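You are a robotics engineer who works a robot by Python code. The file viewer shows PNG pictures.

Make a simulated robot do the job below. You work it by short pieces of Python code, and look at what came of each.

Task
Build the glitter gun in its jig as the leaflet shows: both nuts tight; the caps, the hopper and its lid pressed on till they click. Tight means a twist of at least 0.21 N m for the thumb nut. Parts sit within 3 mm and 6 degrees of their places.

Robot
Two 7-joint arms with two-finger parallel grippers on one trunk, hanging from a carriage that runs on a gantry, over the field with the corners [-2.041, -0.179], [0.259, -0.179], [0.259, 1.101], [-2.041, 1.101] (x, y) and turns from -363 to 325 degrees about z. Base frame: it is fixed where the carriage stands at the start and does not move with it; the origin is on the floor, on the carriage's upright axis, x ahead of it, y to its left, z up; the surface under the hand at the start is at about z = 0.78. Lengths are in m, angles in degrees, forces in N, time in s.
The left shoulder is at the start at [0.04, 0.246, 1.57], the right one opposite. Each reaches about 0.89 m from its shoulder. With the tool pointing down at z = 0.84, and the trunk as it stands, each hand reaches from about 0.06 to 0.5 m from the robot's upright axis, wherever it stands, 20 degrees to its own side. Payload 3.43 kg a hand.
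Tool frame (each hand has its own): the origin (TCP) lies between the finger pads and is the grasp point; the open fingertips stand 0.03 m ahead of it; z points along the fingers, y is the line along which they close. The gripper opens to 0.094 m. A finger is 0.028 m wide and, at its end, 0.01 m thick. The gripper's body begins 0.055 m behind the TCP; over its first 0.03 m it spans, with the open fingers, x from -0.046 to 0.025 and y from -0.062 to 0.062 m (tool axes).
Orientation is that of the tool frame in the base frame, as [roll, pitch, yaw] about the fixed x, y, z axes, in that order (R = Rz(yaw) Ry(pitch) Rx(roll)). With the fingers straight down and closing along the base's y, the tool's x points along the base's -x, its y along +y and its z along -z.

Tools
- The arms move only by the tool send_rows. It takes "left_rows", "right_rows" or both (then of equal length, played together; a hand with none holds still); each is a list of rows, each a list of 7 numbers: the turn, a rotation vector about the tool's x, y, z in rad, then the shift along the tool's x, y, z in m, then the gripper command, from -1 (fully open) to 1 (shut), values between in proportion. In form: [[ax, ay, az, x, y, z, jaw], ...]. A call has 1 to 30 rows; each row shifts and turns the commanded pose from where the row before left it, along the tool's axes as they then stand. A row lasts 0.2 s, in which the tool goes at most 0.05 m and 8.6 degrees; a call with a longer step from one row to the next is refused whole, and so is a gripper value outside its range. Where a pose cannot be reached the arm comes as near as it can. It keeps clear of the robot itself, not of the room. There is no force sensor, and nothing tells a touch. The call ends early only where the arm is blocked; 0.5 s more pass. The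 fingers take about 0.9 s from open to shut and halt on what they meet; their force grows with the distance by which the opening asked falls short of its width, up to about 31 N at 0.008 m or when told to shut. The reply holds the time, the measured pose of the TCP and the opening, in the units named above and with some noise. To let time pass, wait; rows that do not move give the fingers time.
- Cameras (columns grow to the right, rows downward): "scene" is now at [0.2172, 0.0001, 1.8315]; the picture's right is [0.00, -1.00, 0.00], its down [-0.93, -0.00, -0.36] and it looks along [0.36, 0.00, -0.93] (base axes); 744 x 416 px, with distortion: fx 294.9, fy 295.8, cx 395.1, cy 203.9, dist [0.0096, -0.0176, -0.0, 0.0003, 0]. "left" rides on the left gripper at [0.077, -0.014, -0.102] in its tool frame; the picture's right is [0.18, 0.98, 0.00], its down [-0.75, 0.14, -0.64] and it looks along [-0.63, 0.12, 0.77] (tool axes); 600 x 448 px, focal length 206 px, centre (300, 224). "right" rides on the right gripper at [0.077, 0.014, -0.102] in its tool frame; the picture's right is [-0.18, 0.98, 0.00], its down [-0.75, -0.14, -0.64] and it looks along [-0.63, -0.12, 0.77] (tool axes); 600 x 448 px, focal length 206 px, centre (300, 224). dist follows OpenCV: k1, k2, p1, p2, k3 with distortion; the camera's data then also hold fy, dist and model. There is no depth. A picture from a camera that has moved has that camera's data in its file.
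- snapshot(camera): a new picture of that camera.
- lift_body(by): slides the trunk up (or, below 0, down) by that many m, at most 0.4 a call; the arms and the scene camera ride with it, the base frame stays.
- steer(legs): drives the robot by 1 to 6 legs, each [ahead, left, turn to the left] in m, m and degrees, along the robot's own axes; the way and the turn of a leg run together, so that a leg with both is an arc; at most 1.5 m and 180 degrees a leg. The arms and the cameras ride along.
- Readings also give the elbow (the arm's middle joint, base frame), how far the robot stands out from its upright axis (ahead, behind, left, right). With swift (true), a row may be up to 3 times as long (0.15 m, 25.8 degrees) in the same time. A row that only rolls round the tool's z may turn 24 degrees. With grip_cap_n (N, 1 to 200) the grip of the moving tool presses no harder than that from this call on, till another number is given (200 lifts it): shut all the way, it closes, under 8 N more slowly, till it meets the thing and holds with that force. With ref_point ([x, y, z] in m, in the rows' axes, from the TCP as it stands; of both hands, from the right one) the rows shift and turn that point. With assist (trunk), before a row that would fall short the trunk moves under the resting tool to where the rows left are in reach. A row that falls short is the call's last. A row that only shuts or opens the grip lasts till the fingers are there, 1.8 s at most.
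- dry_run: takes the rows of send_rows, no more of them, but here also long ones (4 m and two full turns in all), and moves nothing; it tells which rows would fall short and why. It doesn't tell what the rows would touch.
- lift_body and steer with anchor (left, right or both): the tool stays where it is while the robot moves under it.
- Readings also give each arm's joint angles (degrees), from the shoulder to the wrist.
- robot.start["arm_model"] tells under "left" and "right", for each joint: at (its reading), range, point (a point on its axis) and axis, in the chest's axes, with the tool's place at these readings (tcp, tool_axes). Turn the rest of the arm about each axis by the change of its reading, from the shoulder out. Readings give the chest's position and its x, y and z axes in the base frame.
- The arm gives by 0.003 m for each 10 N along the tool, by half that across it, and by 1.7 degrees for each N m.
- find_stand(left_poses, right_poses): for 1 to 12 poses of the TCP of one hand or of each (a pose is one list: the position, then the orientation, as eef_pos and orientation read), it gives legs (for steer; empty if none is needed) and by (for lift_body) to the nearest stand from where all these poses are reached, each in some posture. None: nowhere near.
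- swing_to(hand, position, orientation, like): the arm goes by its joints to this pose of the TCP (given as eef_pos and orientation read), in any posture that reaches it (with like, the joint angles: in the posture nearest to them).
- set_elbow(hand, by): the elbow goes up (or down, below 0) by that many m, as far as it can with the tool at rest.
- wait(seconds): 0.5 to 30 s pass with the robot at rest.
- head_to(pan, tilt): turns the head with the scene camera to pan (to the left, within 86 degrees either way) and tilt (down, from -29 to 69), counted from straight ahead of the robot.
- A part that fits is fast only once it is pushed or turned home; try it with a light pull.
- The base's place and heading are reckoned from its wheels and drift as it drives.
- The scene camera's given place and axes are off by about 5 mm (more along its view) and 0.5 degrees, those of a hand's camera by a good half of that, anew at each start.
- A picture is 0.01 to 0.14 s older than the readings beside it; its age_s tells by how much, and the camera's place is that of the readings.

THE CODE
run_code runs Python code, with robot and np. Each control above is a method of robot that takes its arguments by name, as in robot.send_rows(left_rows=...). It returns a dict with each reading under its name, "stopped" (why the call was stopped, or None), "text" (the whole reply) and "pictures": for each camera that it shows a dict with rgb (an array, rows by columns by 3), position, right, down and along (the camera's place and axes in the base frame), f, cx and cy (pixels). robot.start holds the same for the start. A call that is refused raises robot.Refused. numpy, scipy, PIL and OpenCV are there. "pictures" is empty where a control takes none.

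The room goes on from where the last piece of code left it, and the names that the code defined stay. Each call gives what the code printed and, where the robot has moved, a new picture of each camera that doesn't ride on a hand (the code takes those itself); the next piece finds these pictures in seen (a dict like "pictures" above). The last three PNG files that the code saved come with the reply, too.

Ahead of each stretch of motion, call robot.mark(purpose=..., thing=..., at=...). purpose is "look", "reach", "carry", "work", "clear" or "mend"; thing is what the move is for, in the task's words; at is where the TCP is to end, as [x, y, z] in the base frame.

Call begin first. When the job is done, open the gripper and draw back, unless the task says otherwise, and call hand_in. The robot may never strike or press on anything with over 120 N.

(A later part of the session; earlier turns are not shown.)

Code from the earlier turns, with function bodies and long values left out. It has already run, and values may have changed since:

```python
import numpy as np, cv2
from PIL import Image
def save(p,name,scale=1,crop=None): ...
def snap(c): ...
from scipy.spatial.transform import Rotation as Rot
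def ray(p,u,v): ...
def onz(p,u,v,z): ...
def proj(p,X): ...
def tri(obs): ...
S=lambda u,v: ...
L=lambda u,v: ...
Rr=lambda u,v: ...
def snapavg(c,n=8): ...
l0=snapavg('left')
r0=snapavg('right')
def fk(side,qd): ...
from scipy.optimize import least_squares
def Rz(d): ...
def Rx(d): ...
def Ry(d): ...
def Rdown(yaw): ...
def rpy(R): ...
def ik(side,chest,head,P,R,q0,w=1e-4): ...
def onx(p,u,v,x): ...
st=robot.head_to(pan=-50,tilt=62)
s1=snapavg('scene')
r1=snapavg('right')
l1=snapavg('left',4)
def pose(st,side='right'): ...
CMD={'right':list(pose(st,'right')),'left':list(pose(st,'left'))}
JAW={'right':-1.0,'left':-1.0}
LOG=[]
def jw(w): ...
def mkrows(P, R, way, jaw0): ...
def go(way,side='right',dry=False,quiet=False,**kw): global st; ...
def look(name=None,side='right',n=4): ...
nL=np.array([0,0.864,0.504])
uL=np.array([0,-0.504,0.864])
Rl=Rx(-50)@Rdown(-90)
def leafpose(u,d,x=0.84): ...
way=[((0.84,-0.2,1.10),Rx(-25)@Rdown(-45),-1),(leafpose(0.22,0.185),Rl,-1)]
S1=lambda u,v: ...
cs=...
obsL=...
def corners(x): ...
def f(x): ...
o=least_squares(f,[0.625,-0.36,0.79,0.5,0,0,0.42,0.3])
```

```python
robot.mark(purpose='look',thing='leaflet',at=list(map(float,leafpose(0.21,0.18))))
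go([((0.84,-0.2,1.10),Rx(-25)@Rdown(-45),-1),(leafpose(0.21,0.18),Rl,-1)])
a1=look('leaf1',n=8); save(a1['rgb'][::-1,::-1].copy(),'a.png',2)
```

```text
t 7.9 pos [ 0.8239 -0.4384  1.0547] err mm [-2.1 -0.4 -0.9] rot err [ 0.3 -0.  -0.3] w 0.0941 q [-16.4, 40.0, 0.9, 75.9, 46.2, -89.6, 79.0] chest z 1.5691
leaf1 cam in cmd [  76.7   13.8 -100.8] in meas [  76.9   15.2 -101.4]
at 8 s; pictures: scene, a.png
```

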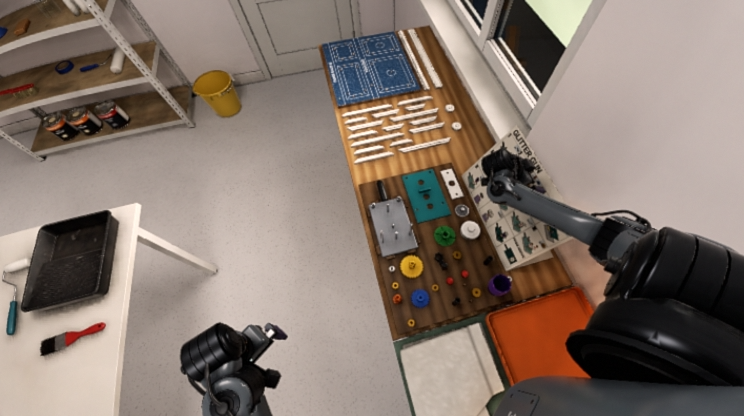

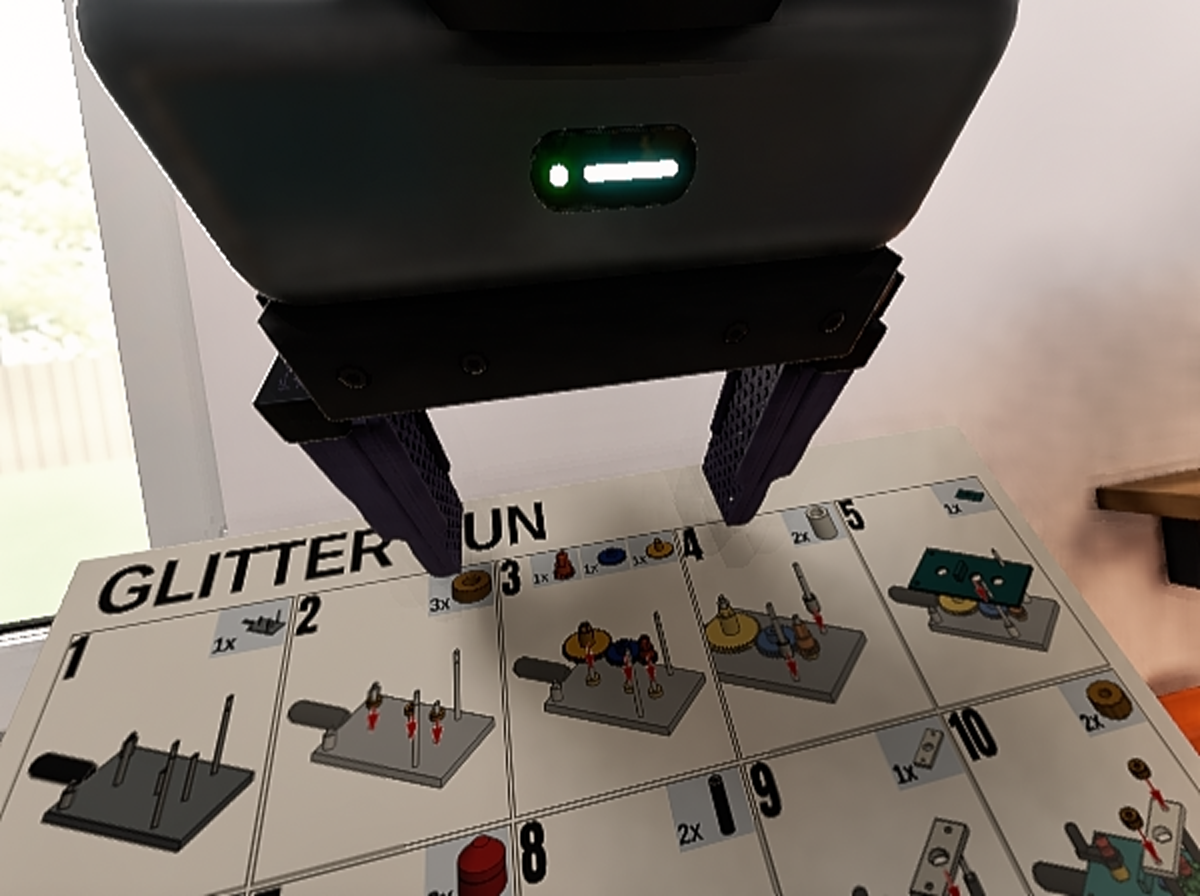

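```python
def rect(p,O,ex,ey,w,h,sc):
    # plane picture: origin O, axes ex, ey, size w x h in m, sc px per m
    xs,ys=np.meshgrid((np.arange(int(w*sc))+.5)/sc,(np.arange(int(h*sc))+.5)/sc)
    X=np.array(O)+xs.reshape(-1,1)*np.array(ex)+ys.reshape(-1,1)*np.array(ey)
    uv=(proj(p,X)-0.5).astype(np.float32).reshape(xs.shape+(2,))
    return cv2.remap(p['rgb'],uv[...,0],uv[...,1],cv2.INTER_CUBIC)
def bright(im,g=0.7): return (255*(im/255.)**g).astype(np.uint8)
O=np.array([1.05,-0.37,0.77])+0.30*uL
im=rect(a1,O,[-1,0,0],-uL,0.44,0.14,6000)
save(bright(im[:,:1350]),'a.png'); save(bright(im[:,1000:]),'b.png')
s2=snapavg('scene'); save(s2,'c.png',6,(355,155,530,345))
```

```text
at 8 s; pictures: a.png, b.png, c.png
```

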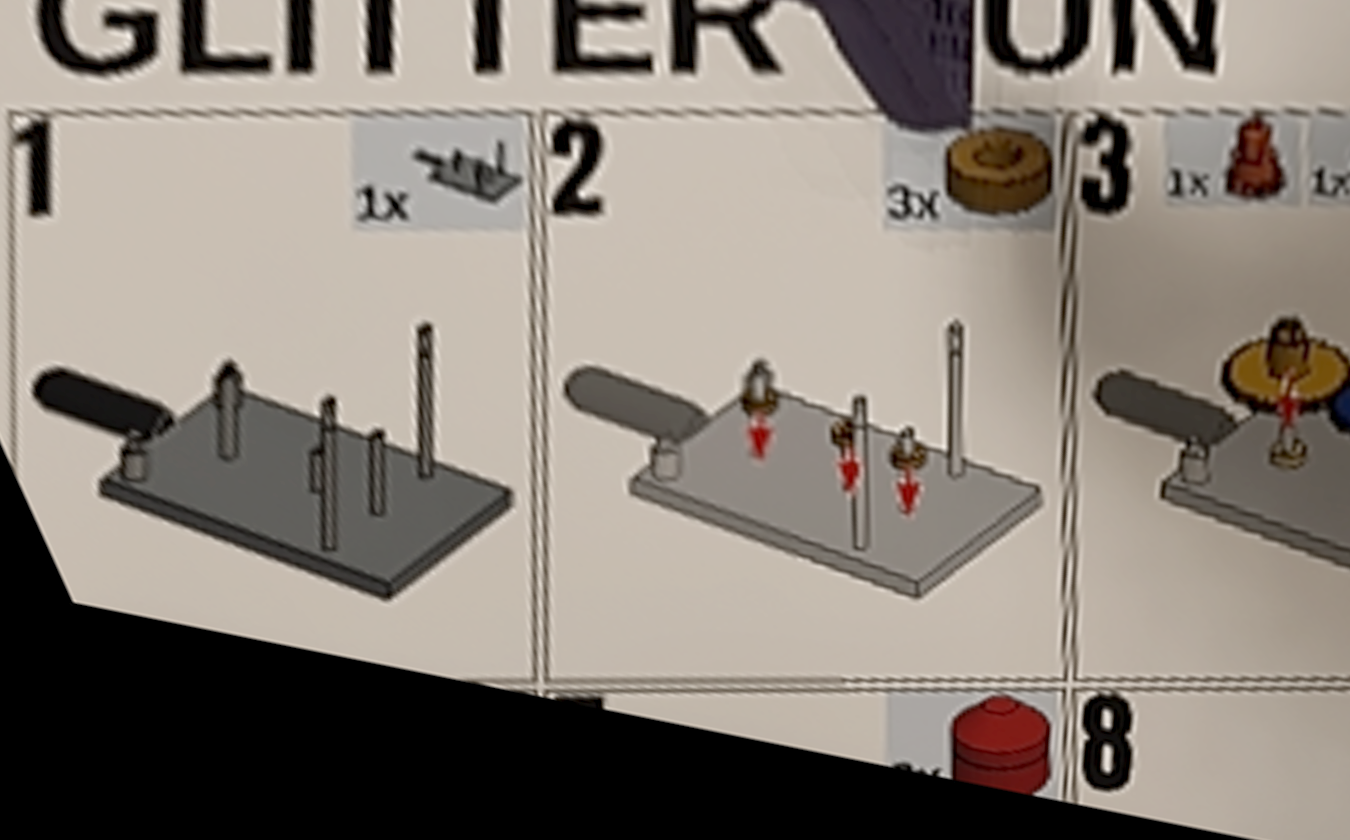

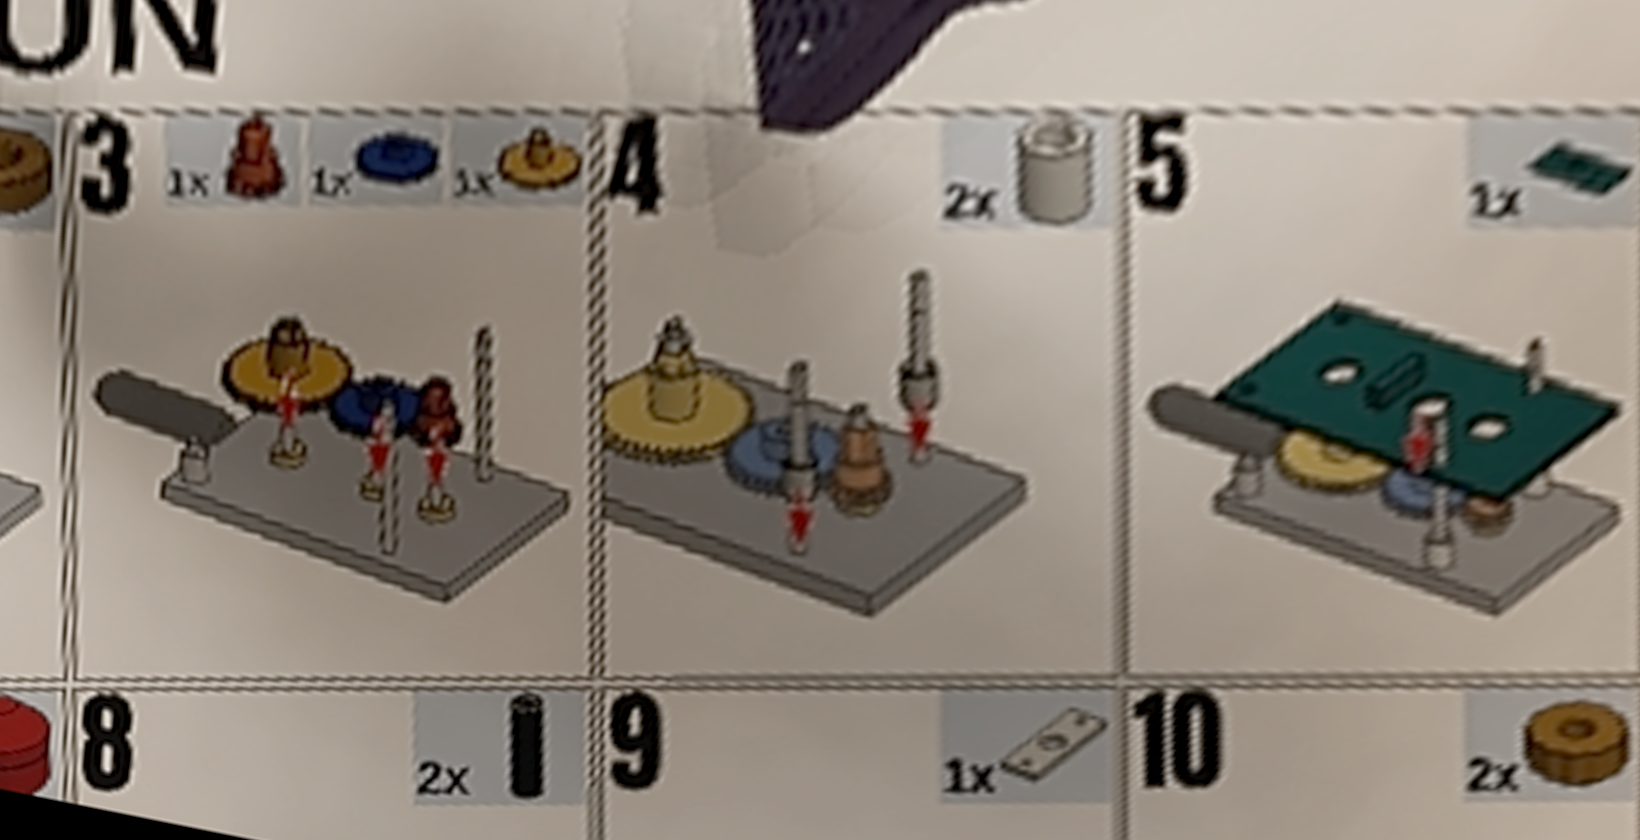

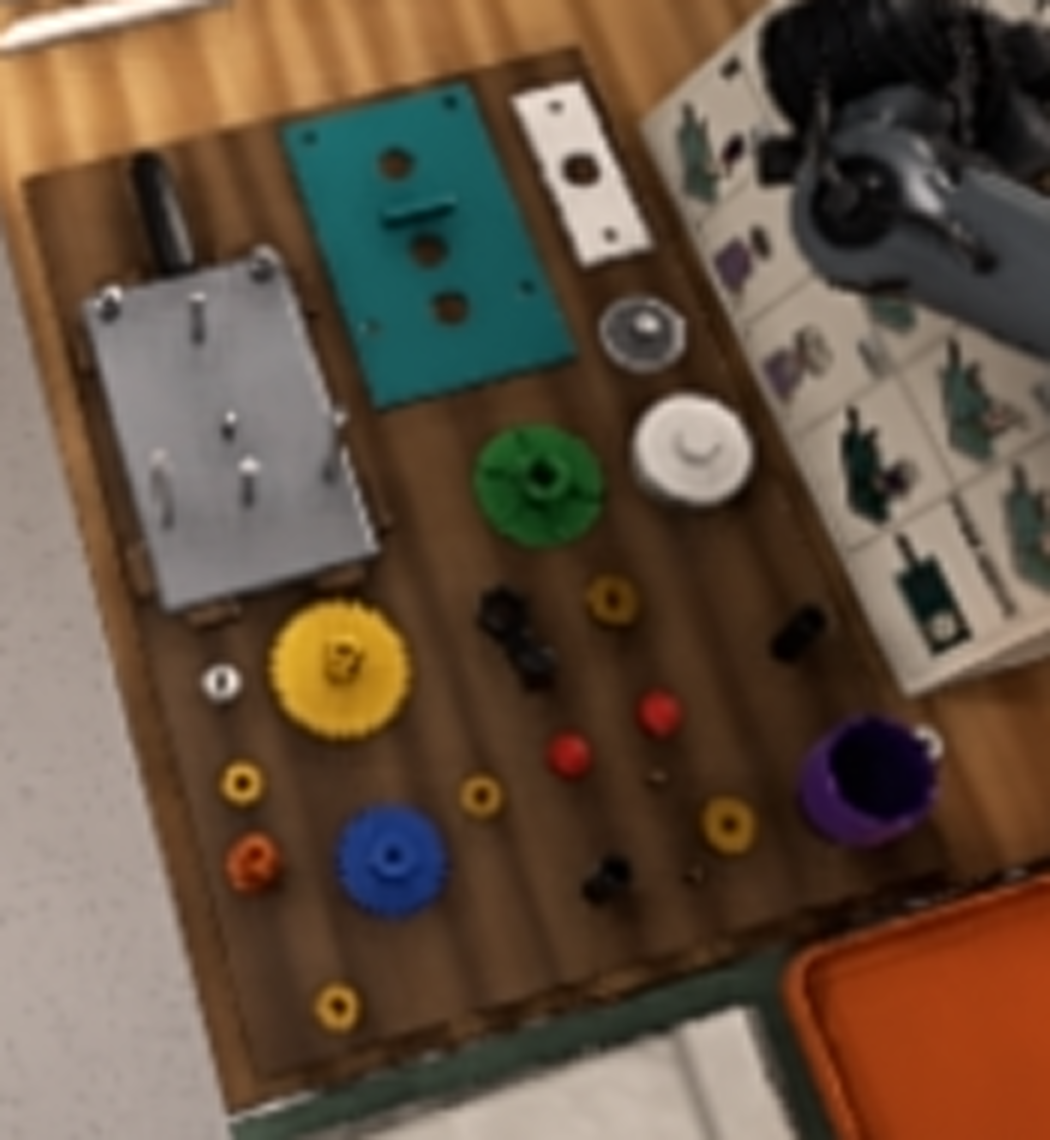

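```python
robot.mark(purpose='look',thing='leaflet',at=list(map(float,leafpose(0.025,0.18))))
go([(leafpose(0.115,0.18),Rl,-1)])
a2=look('leaf2',n=8)
go([(leafpose(0.025,0.18),Rl,-1)])
a3=look('leaf3',n=8)
im=rect(a2,O-0.10*uL,[-1,0,0],-uL,0.44,0.12,6000)
save(bright(im[:,:1350]),'a.png'); save(bright(im[:,1000:]),'b.png')
save(a3['rgb'][::-1,::-1].copy(),'c.png',2)
```

```text
t 9.6 pos [ 0.8219 -0.3914  0.9722] err mm [-4.1 -1.3 -1.3] rot err [0.2 0.  0.1] w 0.0941 q [-4.4, 32.1, -7.9, 58.9, 43.8, -80.4, 85.6] chest z 1.5691
leaf2 cam in cmd [  76.6   11.1 -100.2] in meas [  76.8   15.4 -101.7]
t 10.6 pos [ 0.8241 -0.3446  0.8946] err mm [-1.9  0.1 -1.1] rot err [ 0.1   0.06 -0.18] w 0.0941 q [12.8, 22.6, -12.9, 28.1, 34.8, -65.3, 97.8] chest z 1.5691
leaf3 cam in cmd [  78.7   12.1 -100.9] in meas [  78.    13.6 -101.5]
at 11 s; pictures: scene, a.png, b.png, c.png
```

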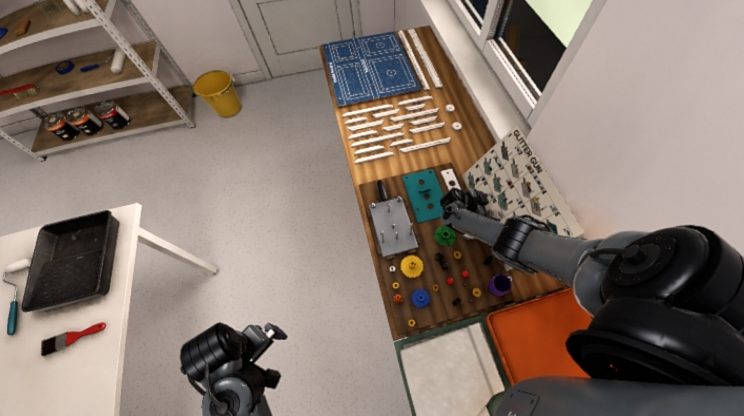

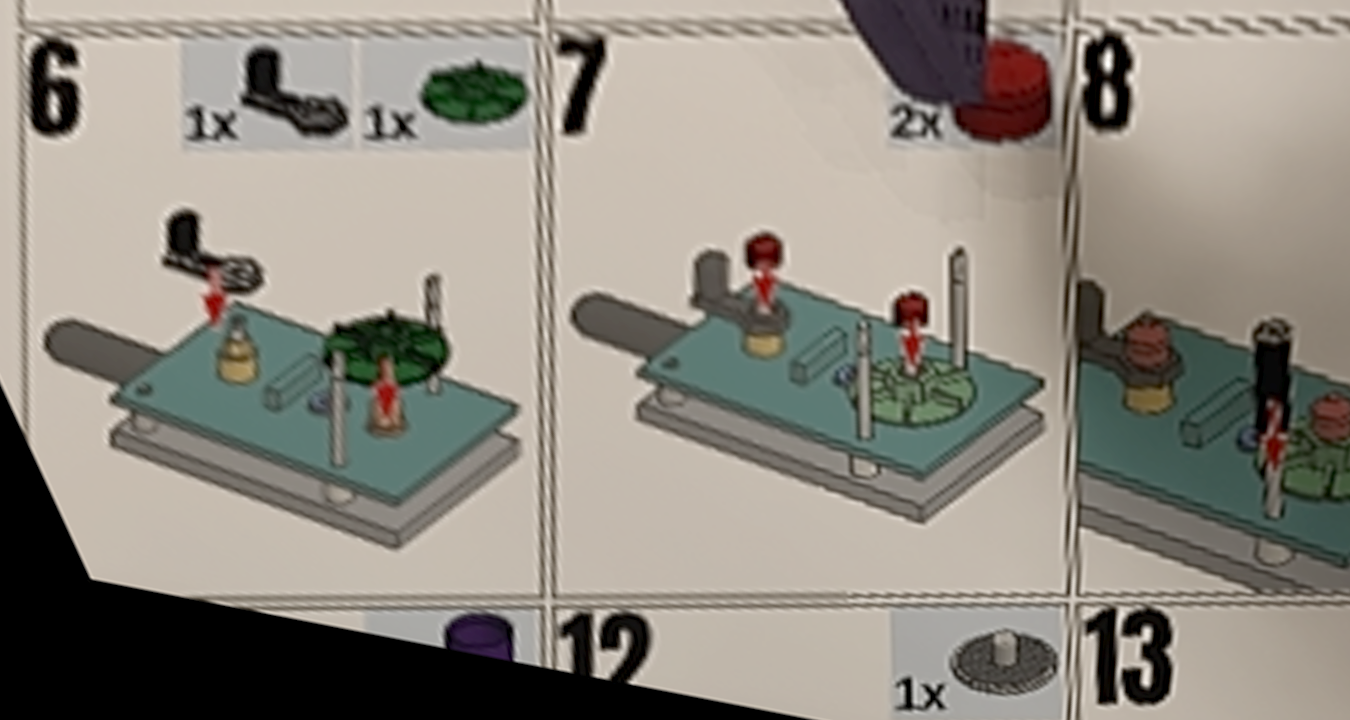

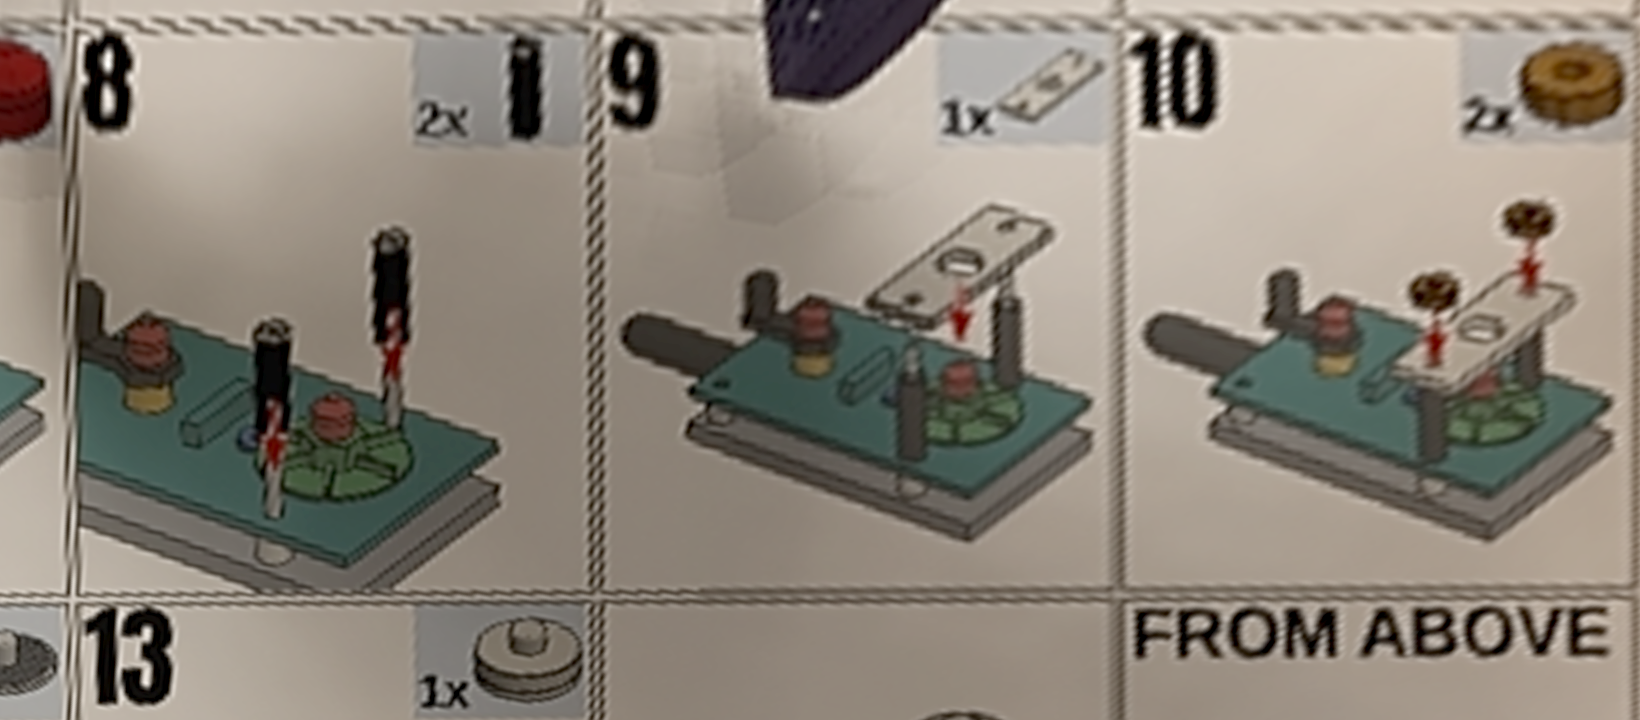

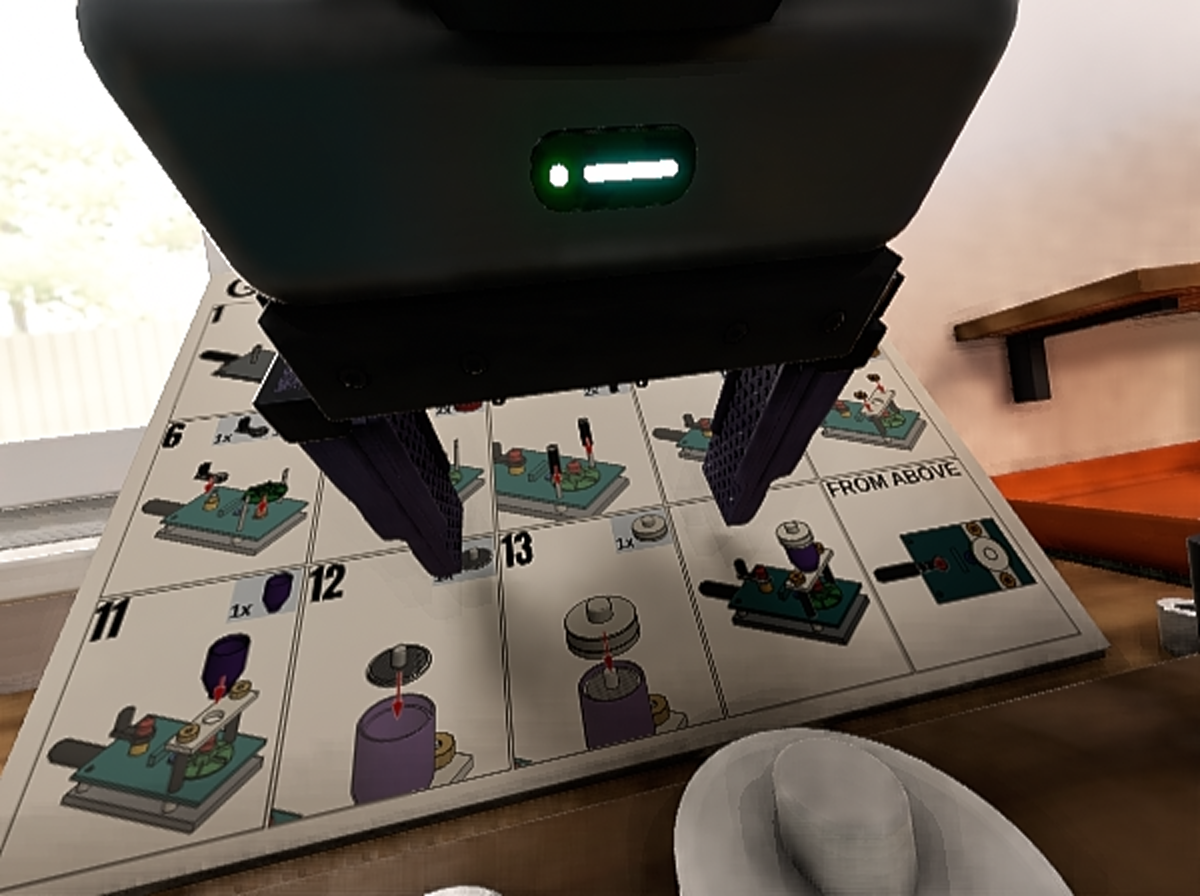

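```python
im=rect(a3,O-0.195*uL,[-1,0,0],-uL,0.44,0.12,6000)
save(bright(im[:,:1400]),'a.png'); save(bright(im[:,1200:]),'b.png')
im=rect(a2,O-0.10*uL+[-0.0,0,0],[-1,0,0],-uL,0.1,0.1,12000)
save(bright(im,0.6),'c.png')
```

```text
at 11 s; pictures: a.png, b.png, c.png
```

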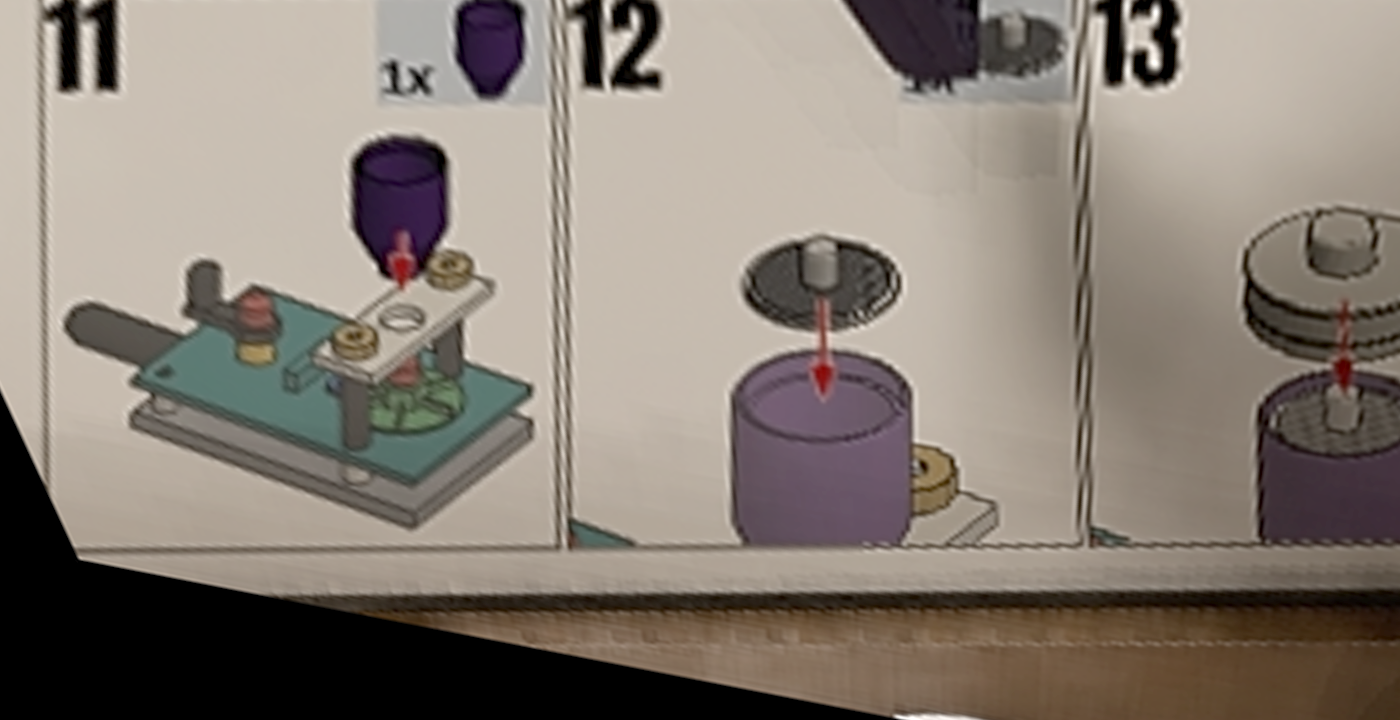

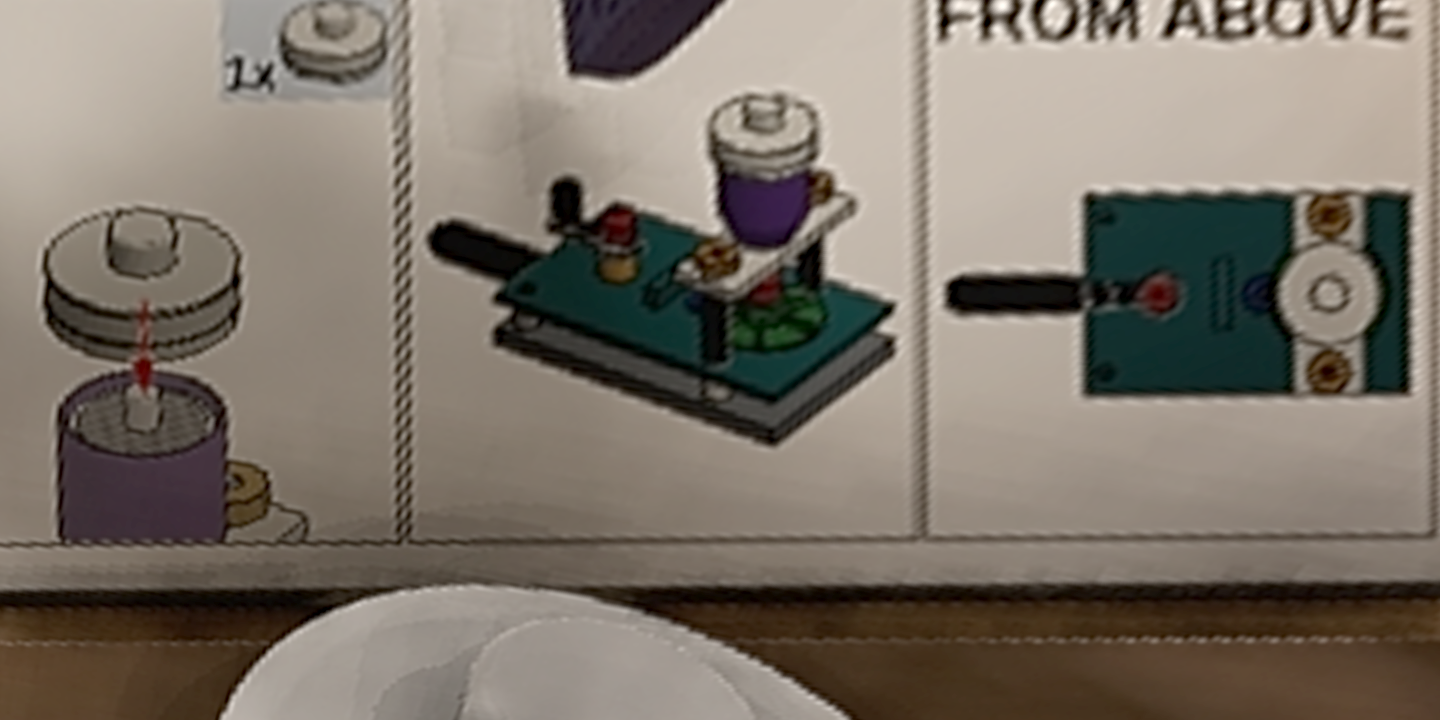

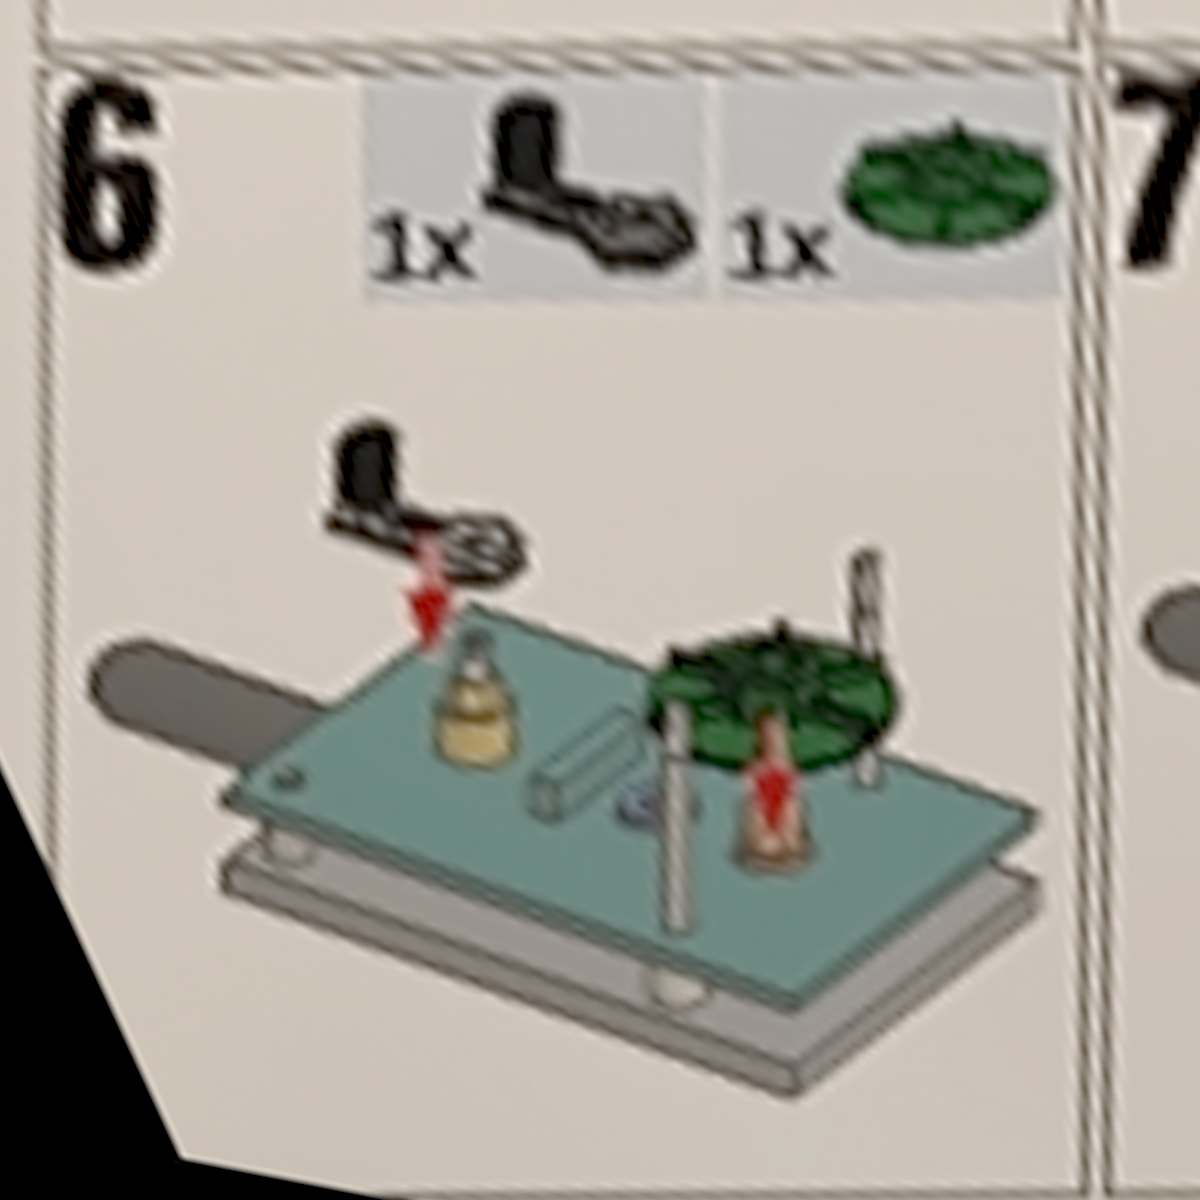

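```python
def camR(p):
    M=np.stack([p['right'],p['down'],p['along']],1); U,_,Vt=np.linalg.svd(M); return U@Vt
def show(p,q,ch,Rch,meas):
    Pf,Rf,_=fk('right',q); Pf=Rch@Pf+ch; Rf=Rch@Rf
    print('cam in FK',np.round(Rf.T@(p['position']-Pf)*1e3,1),'rot',np.round(np.degrees(Rot.from_matrix(Rf.T@camR(p)).as_rotvec()),2),'| meas-FK',np.round((meas[0]-Pf)*1e3,1),'cam in chest',np.round(Rch.T@(p['position']-ch),4))
Rch=np.array(st['chest axes']).T
show(r0,robot.start['right_joint angles'],np.array(robot.start['chest position']),np.array(robot.start['chest axes']).T,pose(robot.start))
show(r1,[14.5, 1.2, 5.7, 84.6, -1.7, -99.2, -4.2],np.array([0.2532, 0.0199, 1.5691]),np.array([[0.8215, 0.5703, 0.0], [-0.5703, 0.8215, 0.0], [0.0, 0.0, 1.0]]).T,(np.array([0.8437, 0.0751, 1.0868]),))
for p in LOG: print(p['chest'],p['position']); show(p,p['q'],p['chest'],Rch,p['meas'])
print(st['text'])
print(s1['position'],s2['position'],s1['right'],s2['right'],seen['scene']['position'],seen['scene']['right'])
l2=snap('left'); print(l1['position'],l2['position'],l1['right'],l2['right'])
print(snap('right')['position'])
```

```text
cam in FK [  75.2   12.5 -102.3] rot [-28.88 -34.98  96.14] | meas-FK [0.2 0.3 0.9] cam in chest [ 0.4395 -0.2784 -0.3812]
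cam in FK [  74.4   14.8 -102. ] rot [-28.98 -35.02  96.09] | meas-FK [1.9 0.6 1.3] cam in chest [ 0.4404 -0.2761 -0.3815]
[0.2532 0.0199 1.5691] [ 0.8398 -0.3114  1.0616]
cam in FK [  77.6   16.4 -103. ] rot [-29.01 -34.86  96.18] | meas-FK [1.2 1.7 0.3] cam in chest [ 0.293  -0.6065 -0.5076]
[0.2531 0.0199 1.5691] [ 0.8371 -0.2641  0.9792]
cam in FK [  77.2   15.8 -102.7] rot [-29.02 -34.88  95.98] | meas-FK [0.9 0.9 0.3] cam in chest [ 0.3179 -0.5662 -0.59  ]
[0.2532 0.0198 1.5691] [ 0.8381 -0.2168  0.9003]
cam in FK [  77.5   15.1 -102.9] rot [-28.98 -34.83  95.98] | meas-FK [1.4 0.8 1.1] cam in chest [ 0.3457 -0.5277 -0.6688]
t: 10.6
left_eef_pos: [0.546, 0.3808, 1.108]
left_orientation: [-180.0, 0.0, -145.3]
left_gripper_width: 0.0941
left_joint angles: [5.5, -1.4, -16.5, 99.2, 0.9, -104.8, 15.6]
left_elbow: [0.206, 0.2703, 1.237]
right_eef_pos: [0.8241, -0.3446, 0.8946]
right_orientation: [-179.9, 49.9, 89.9]
right_gripper_width: 0.0941
right_joint angles: [12.8, 22.6, -12.9, 28.1, 34.8, -65.3, 97.8]
right_elbow: [0.5801, -0.2039, 1.2706]
right joints allow a turn about the tool's z of: [90.0, -360.0]
trunk travel left (down, up): [-0.723, 0.058]
robot x, y, heading: [0.2549, 0.0224, 34.6]
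stands out: [0.493, 0.094, 0.305, 0.683]
chest position: [0.2532, 0.0198, 1.5691]
chest axes: [[0.8215, 0.5702, -0.0001], [-0.5702, 0.8215, -0.0002], [0.0, 0.0002, 1.0]]
head pan, tilt: [-50.1, 62.0]
[0.4491 0.0947 1.8388] [0.4491 0.0948 1.8388] [-0.2639 -0.9645  0.    ] [-2.640e-01 -9.645e-01 -1.000e-04] [0.4492 0.0947 1.8388] [-2.641e-01 -9.645e-01  1.000e-04]
[0.4903 0.3252 1.2089] [0.4904 0.325  1.2089] [-7.117e-01  7.025e-01 -4.000e-04] [-7.116e-01  7.026e-01 -4.000e-04]
[ 0.8381 -0.2168  0.9003]
at 11 s; pictures: none, as the robot has not moved
```

```python
robot.mark(purpose='reach',thing='first washer',at=[0.63,-0.095,0.825])
go([((0.79,-0.24,0.96),Rx(-28)@Rdown(-90),-1),((0.73,-0.05,0.98),Rdown(-90),-1)])
b1=look('b1',n=6); save(b1,'a.png',2.5,(0,0,600,300))
```

```text
t 12.6 pos [ 0.7277 -0.0502  0.9801] err mm [-2.3 -0.2  0.1] rot err [-0.1 -0.2  0.1] w 0.0941 q [-7.6, -5.6, 9.8, 94.0, 42.9, -83.8, 71.4] chest z 1.5691
b1 cam in cmd [  77.1   11.8 -100.7] in meas [  77.1   14.6 -100.7]
at 13 s; pictures: scene, a.png
```

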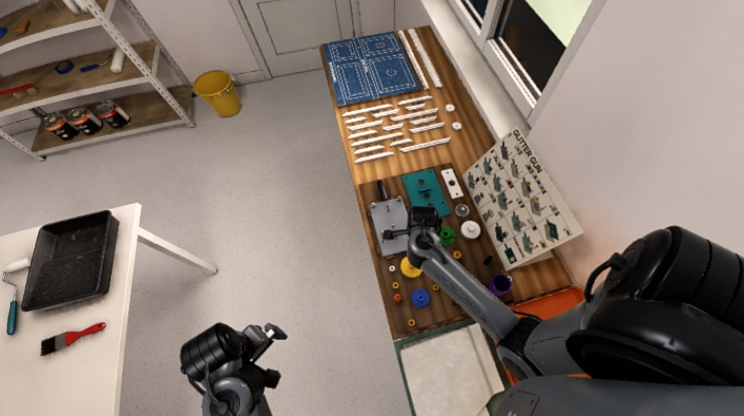

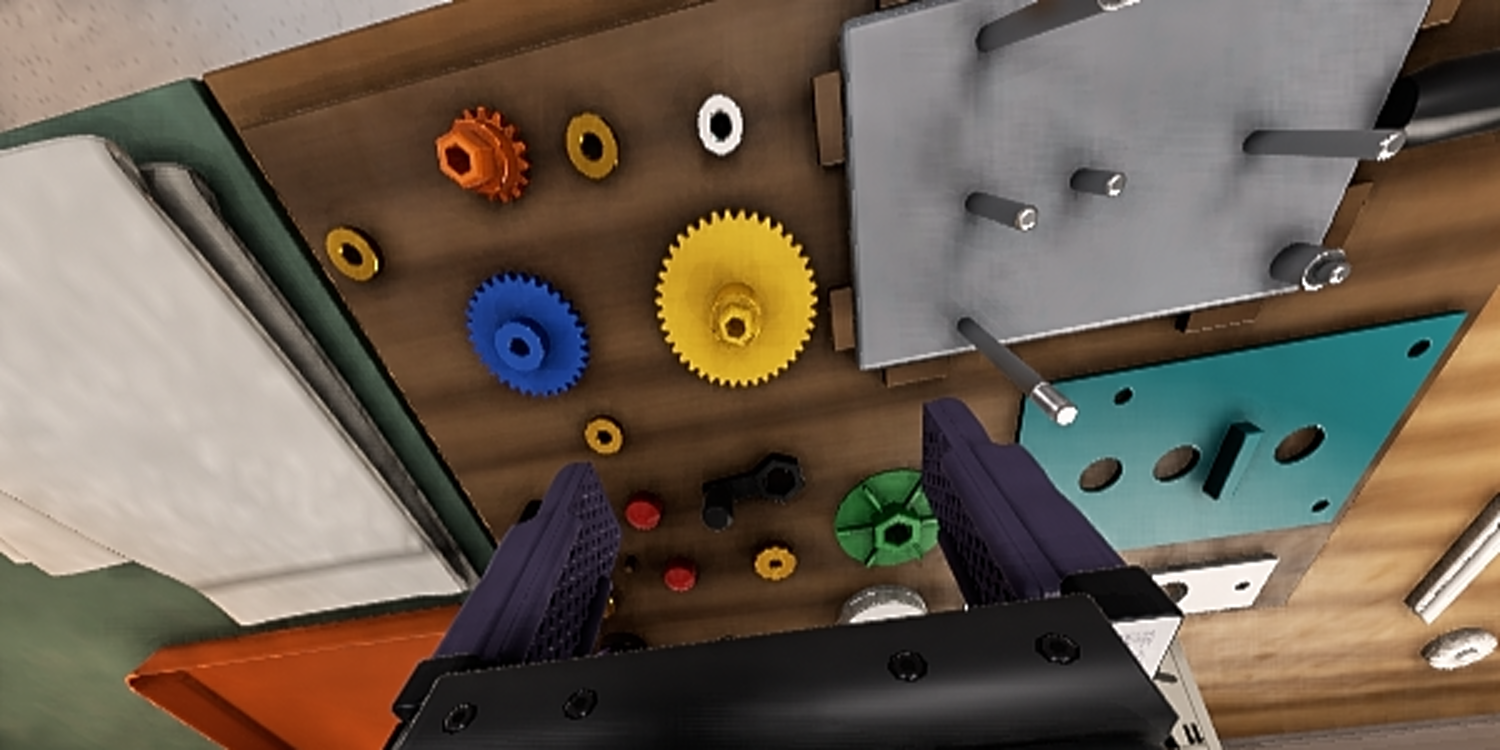

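```python
print(onz(b1,603/2.5,436/2.5,0.79))
go([((0.632,-0.095,0.885),Rdown(-90),jw(0.04))])
b2=look('b2',n=6); save(b2,'a.png',2.5,(0,0,600,300))
```

```text
[ 0.62739406 -0.09862405  0.79      ]
t 15.3 pos [ 0.6288 -0.0941  0.8834] err mm [-3.2  0.9 -1.6] rot err [0.2 0.2 0. ] w 0.0405 q [-22.4, -7.1, 16.2, 89.9, 0.1, -66.7, 106.9] chest z 1.5688
b2 cam in cmd [ 77.9  12.6 -99.5] in meas [  77.4   15.4 -100.9]
at 15 s; pictures: scene, a.png
```

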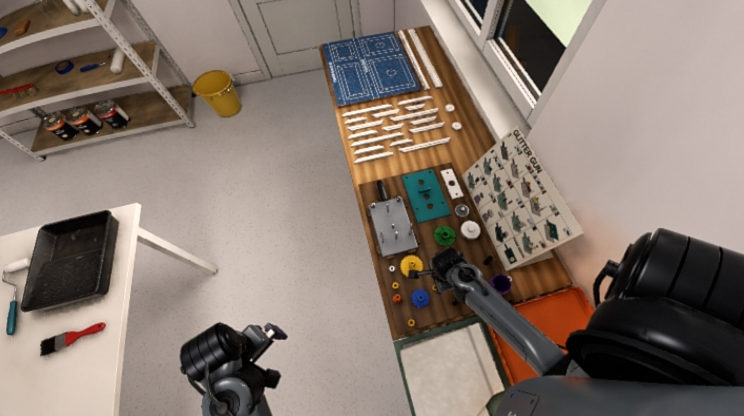

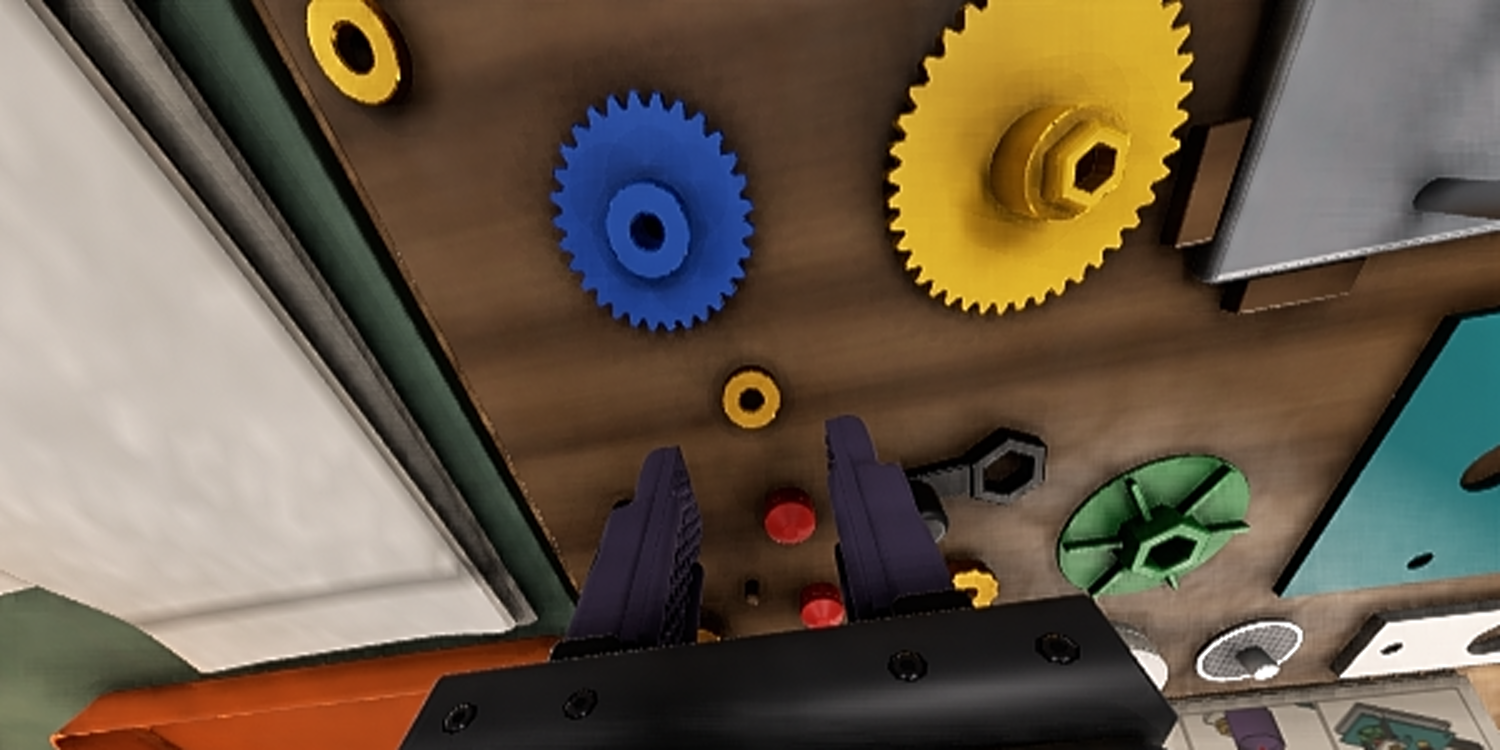

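```python
def zoom(p,u0,v0,u1,v1,sc,g=0.75,grid=10,over=None):
    im=p['rgb'] if isinstance(p,dict) else p
    xs,ys=np.meshgrid(u0+(np.arange(int((u1-u0)*sc))+.5)/sc-.5,v0+(np.arange(int((v1-v0)*sc))+.5)/sc-.5)
    z=bright(cv2.remap(im,xs.astype(np.float32),ys.astype(np.float32),cv2.INTER_CUBIC),g).copy()
    if grid:
        for u in range(int(np.ceil(u0/grid))*grid,int(u1),grid):
            cv2.line(z,(int((u-u0)*sc),0),(int((u-u0)*sc),8),(0,255,255),1); cv2.putText(z,str(u),(int((u-u0)*sc)-10,20),0,0.35,(0,255,255),1)
        for v in range(int(np.ceil(v0/grid))*grid,int(v1),grid):
            cv2.line(z,(0,int((v-v0)*sc)),(8,int((v-v0)*sc)),(0,255,255),1); cv2.putText(z,str(v),(10,int((v-v0)*sc)+4),0,0.35,(0,255,255),1)
    for o in (over or []):
        uv,col=o[0],o[1]
        q=((np.atleast_2d(uv)-[u0,v0])*sc-.5)
        q=np.clip(q,-1e4,1e4)
        if len(o)>2 and o[2]=='l': cv2.polylines(z,[np.round(q*16).astype(np.int32)],False,col,1,cv2.LINE_AA,4)
        else:
            for a in q: cv2.circle(z,(int(round(a[0]*16)),int(round(a[1]*16))),20,col,-1,cv2.LINE_AA,4)
    return z
def out(name,*ims):
    h=max(i.shape[0] for i in ims)
    Image.fromarray(np.hstack([np.pad(i,((0,h-i.shape[0]),(0,4),(0,0))) for i in ims])).save(name)
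out('a.png',zoom(b2,225,135,395,270,8,0.55))
out('b.png',zoom(b1,370,0,570,180,7))
out('c.png',zoom(r1,170,0,330,195,6))
```

```text
at 15 s; pictures: a.png, b.png, c.png
```

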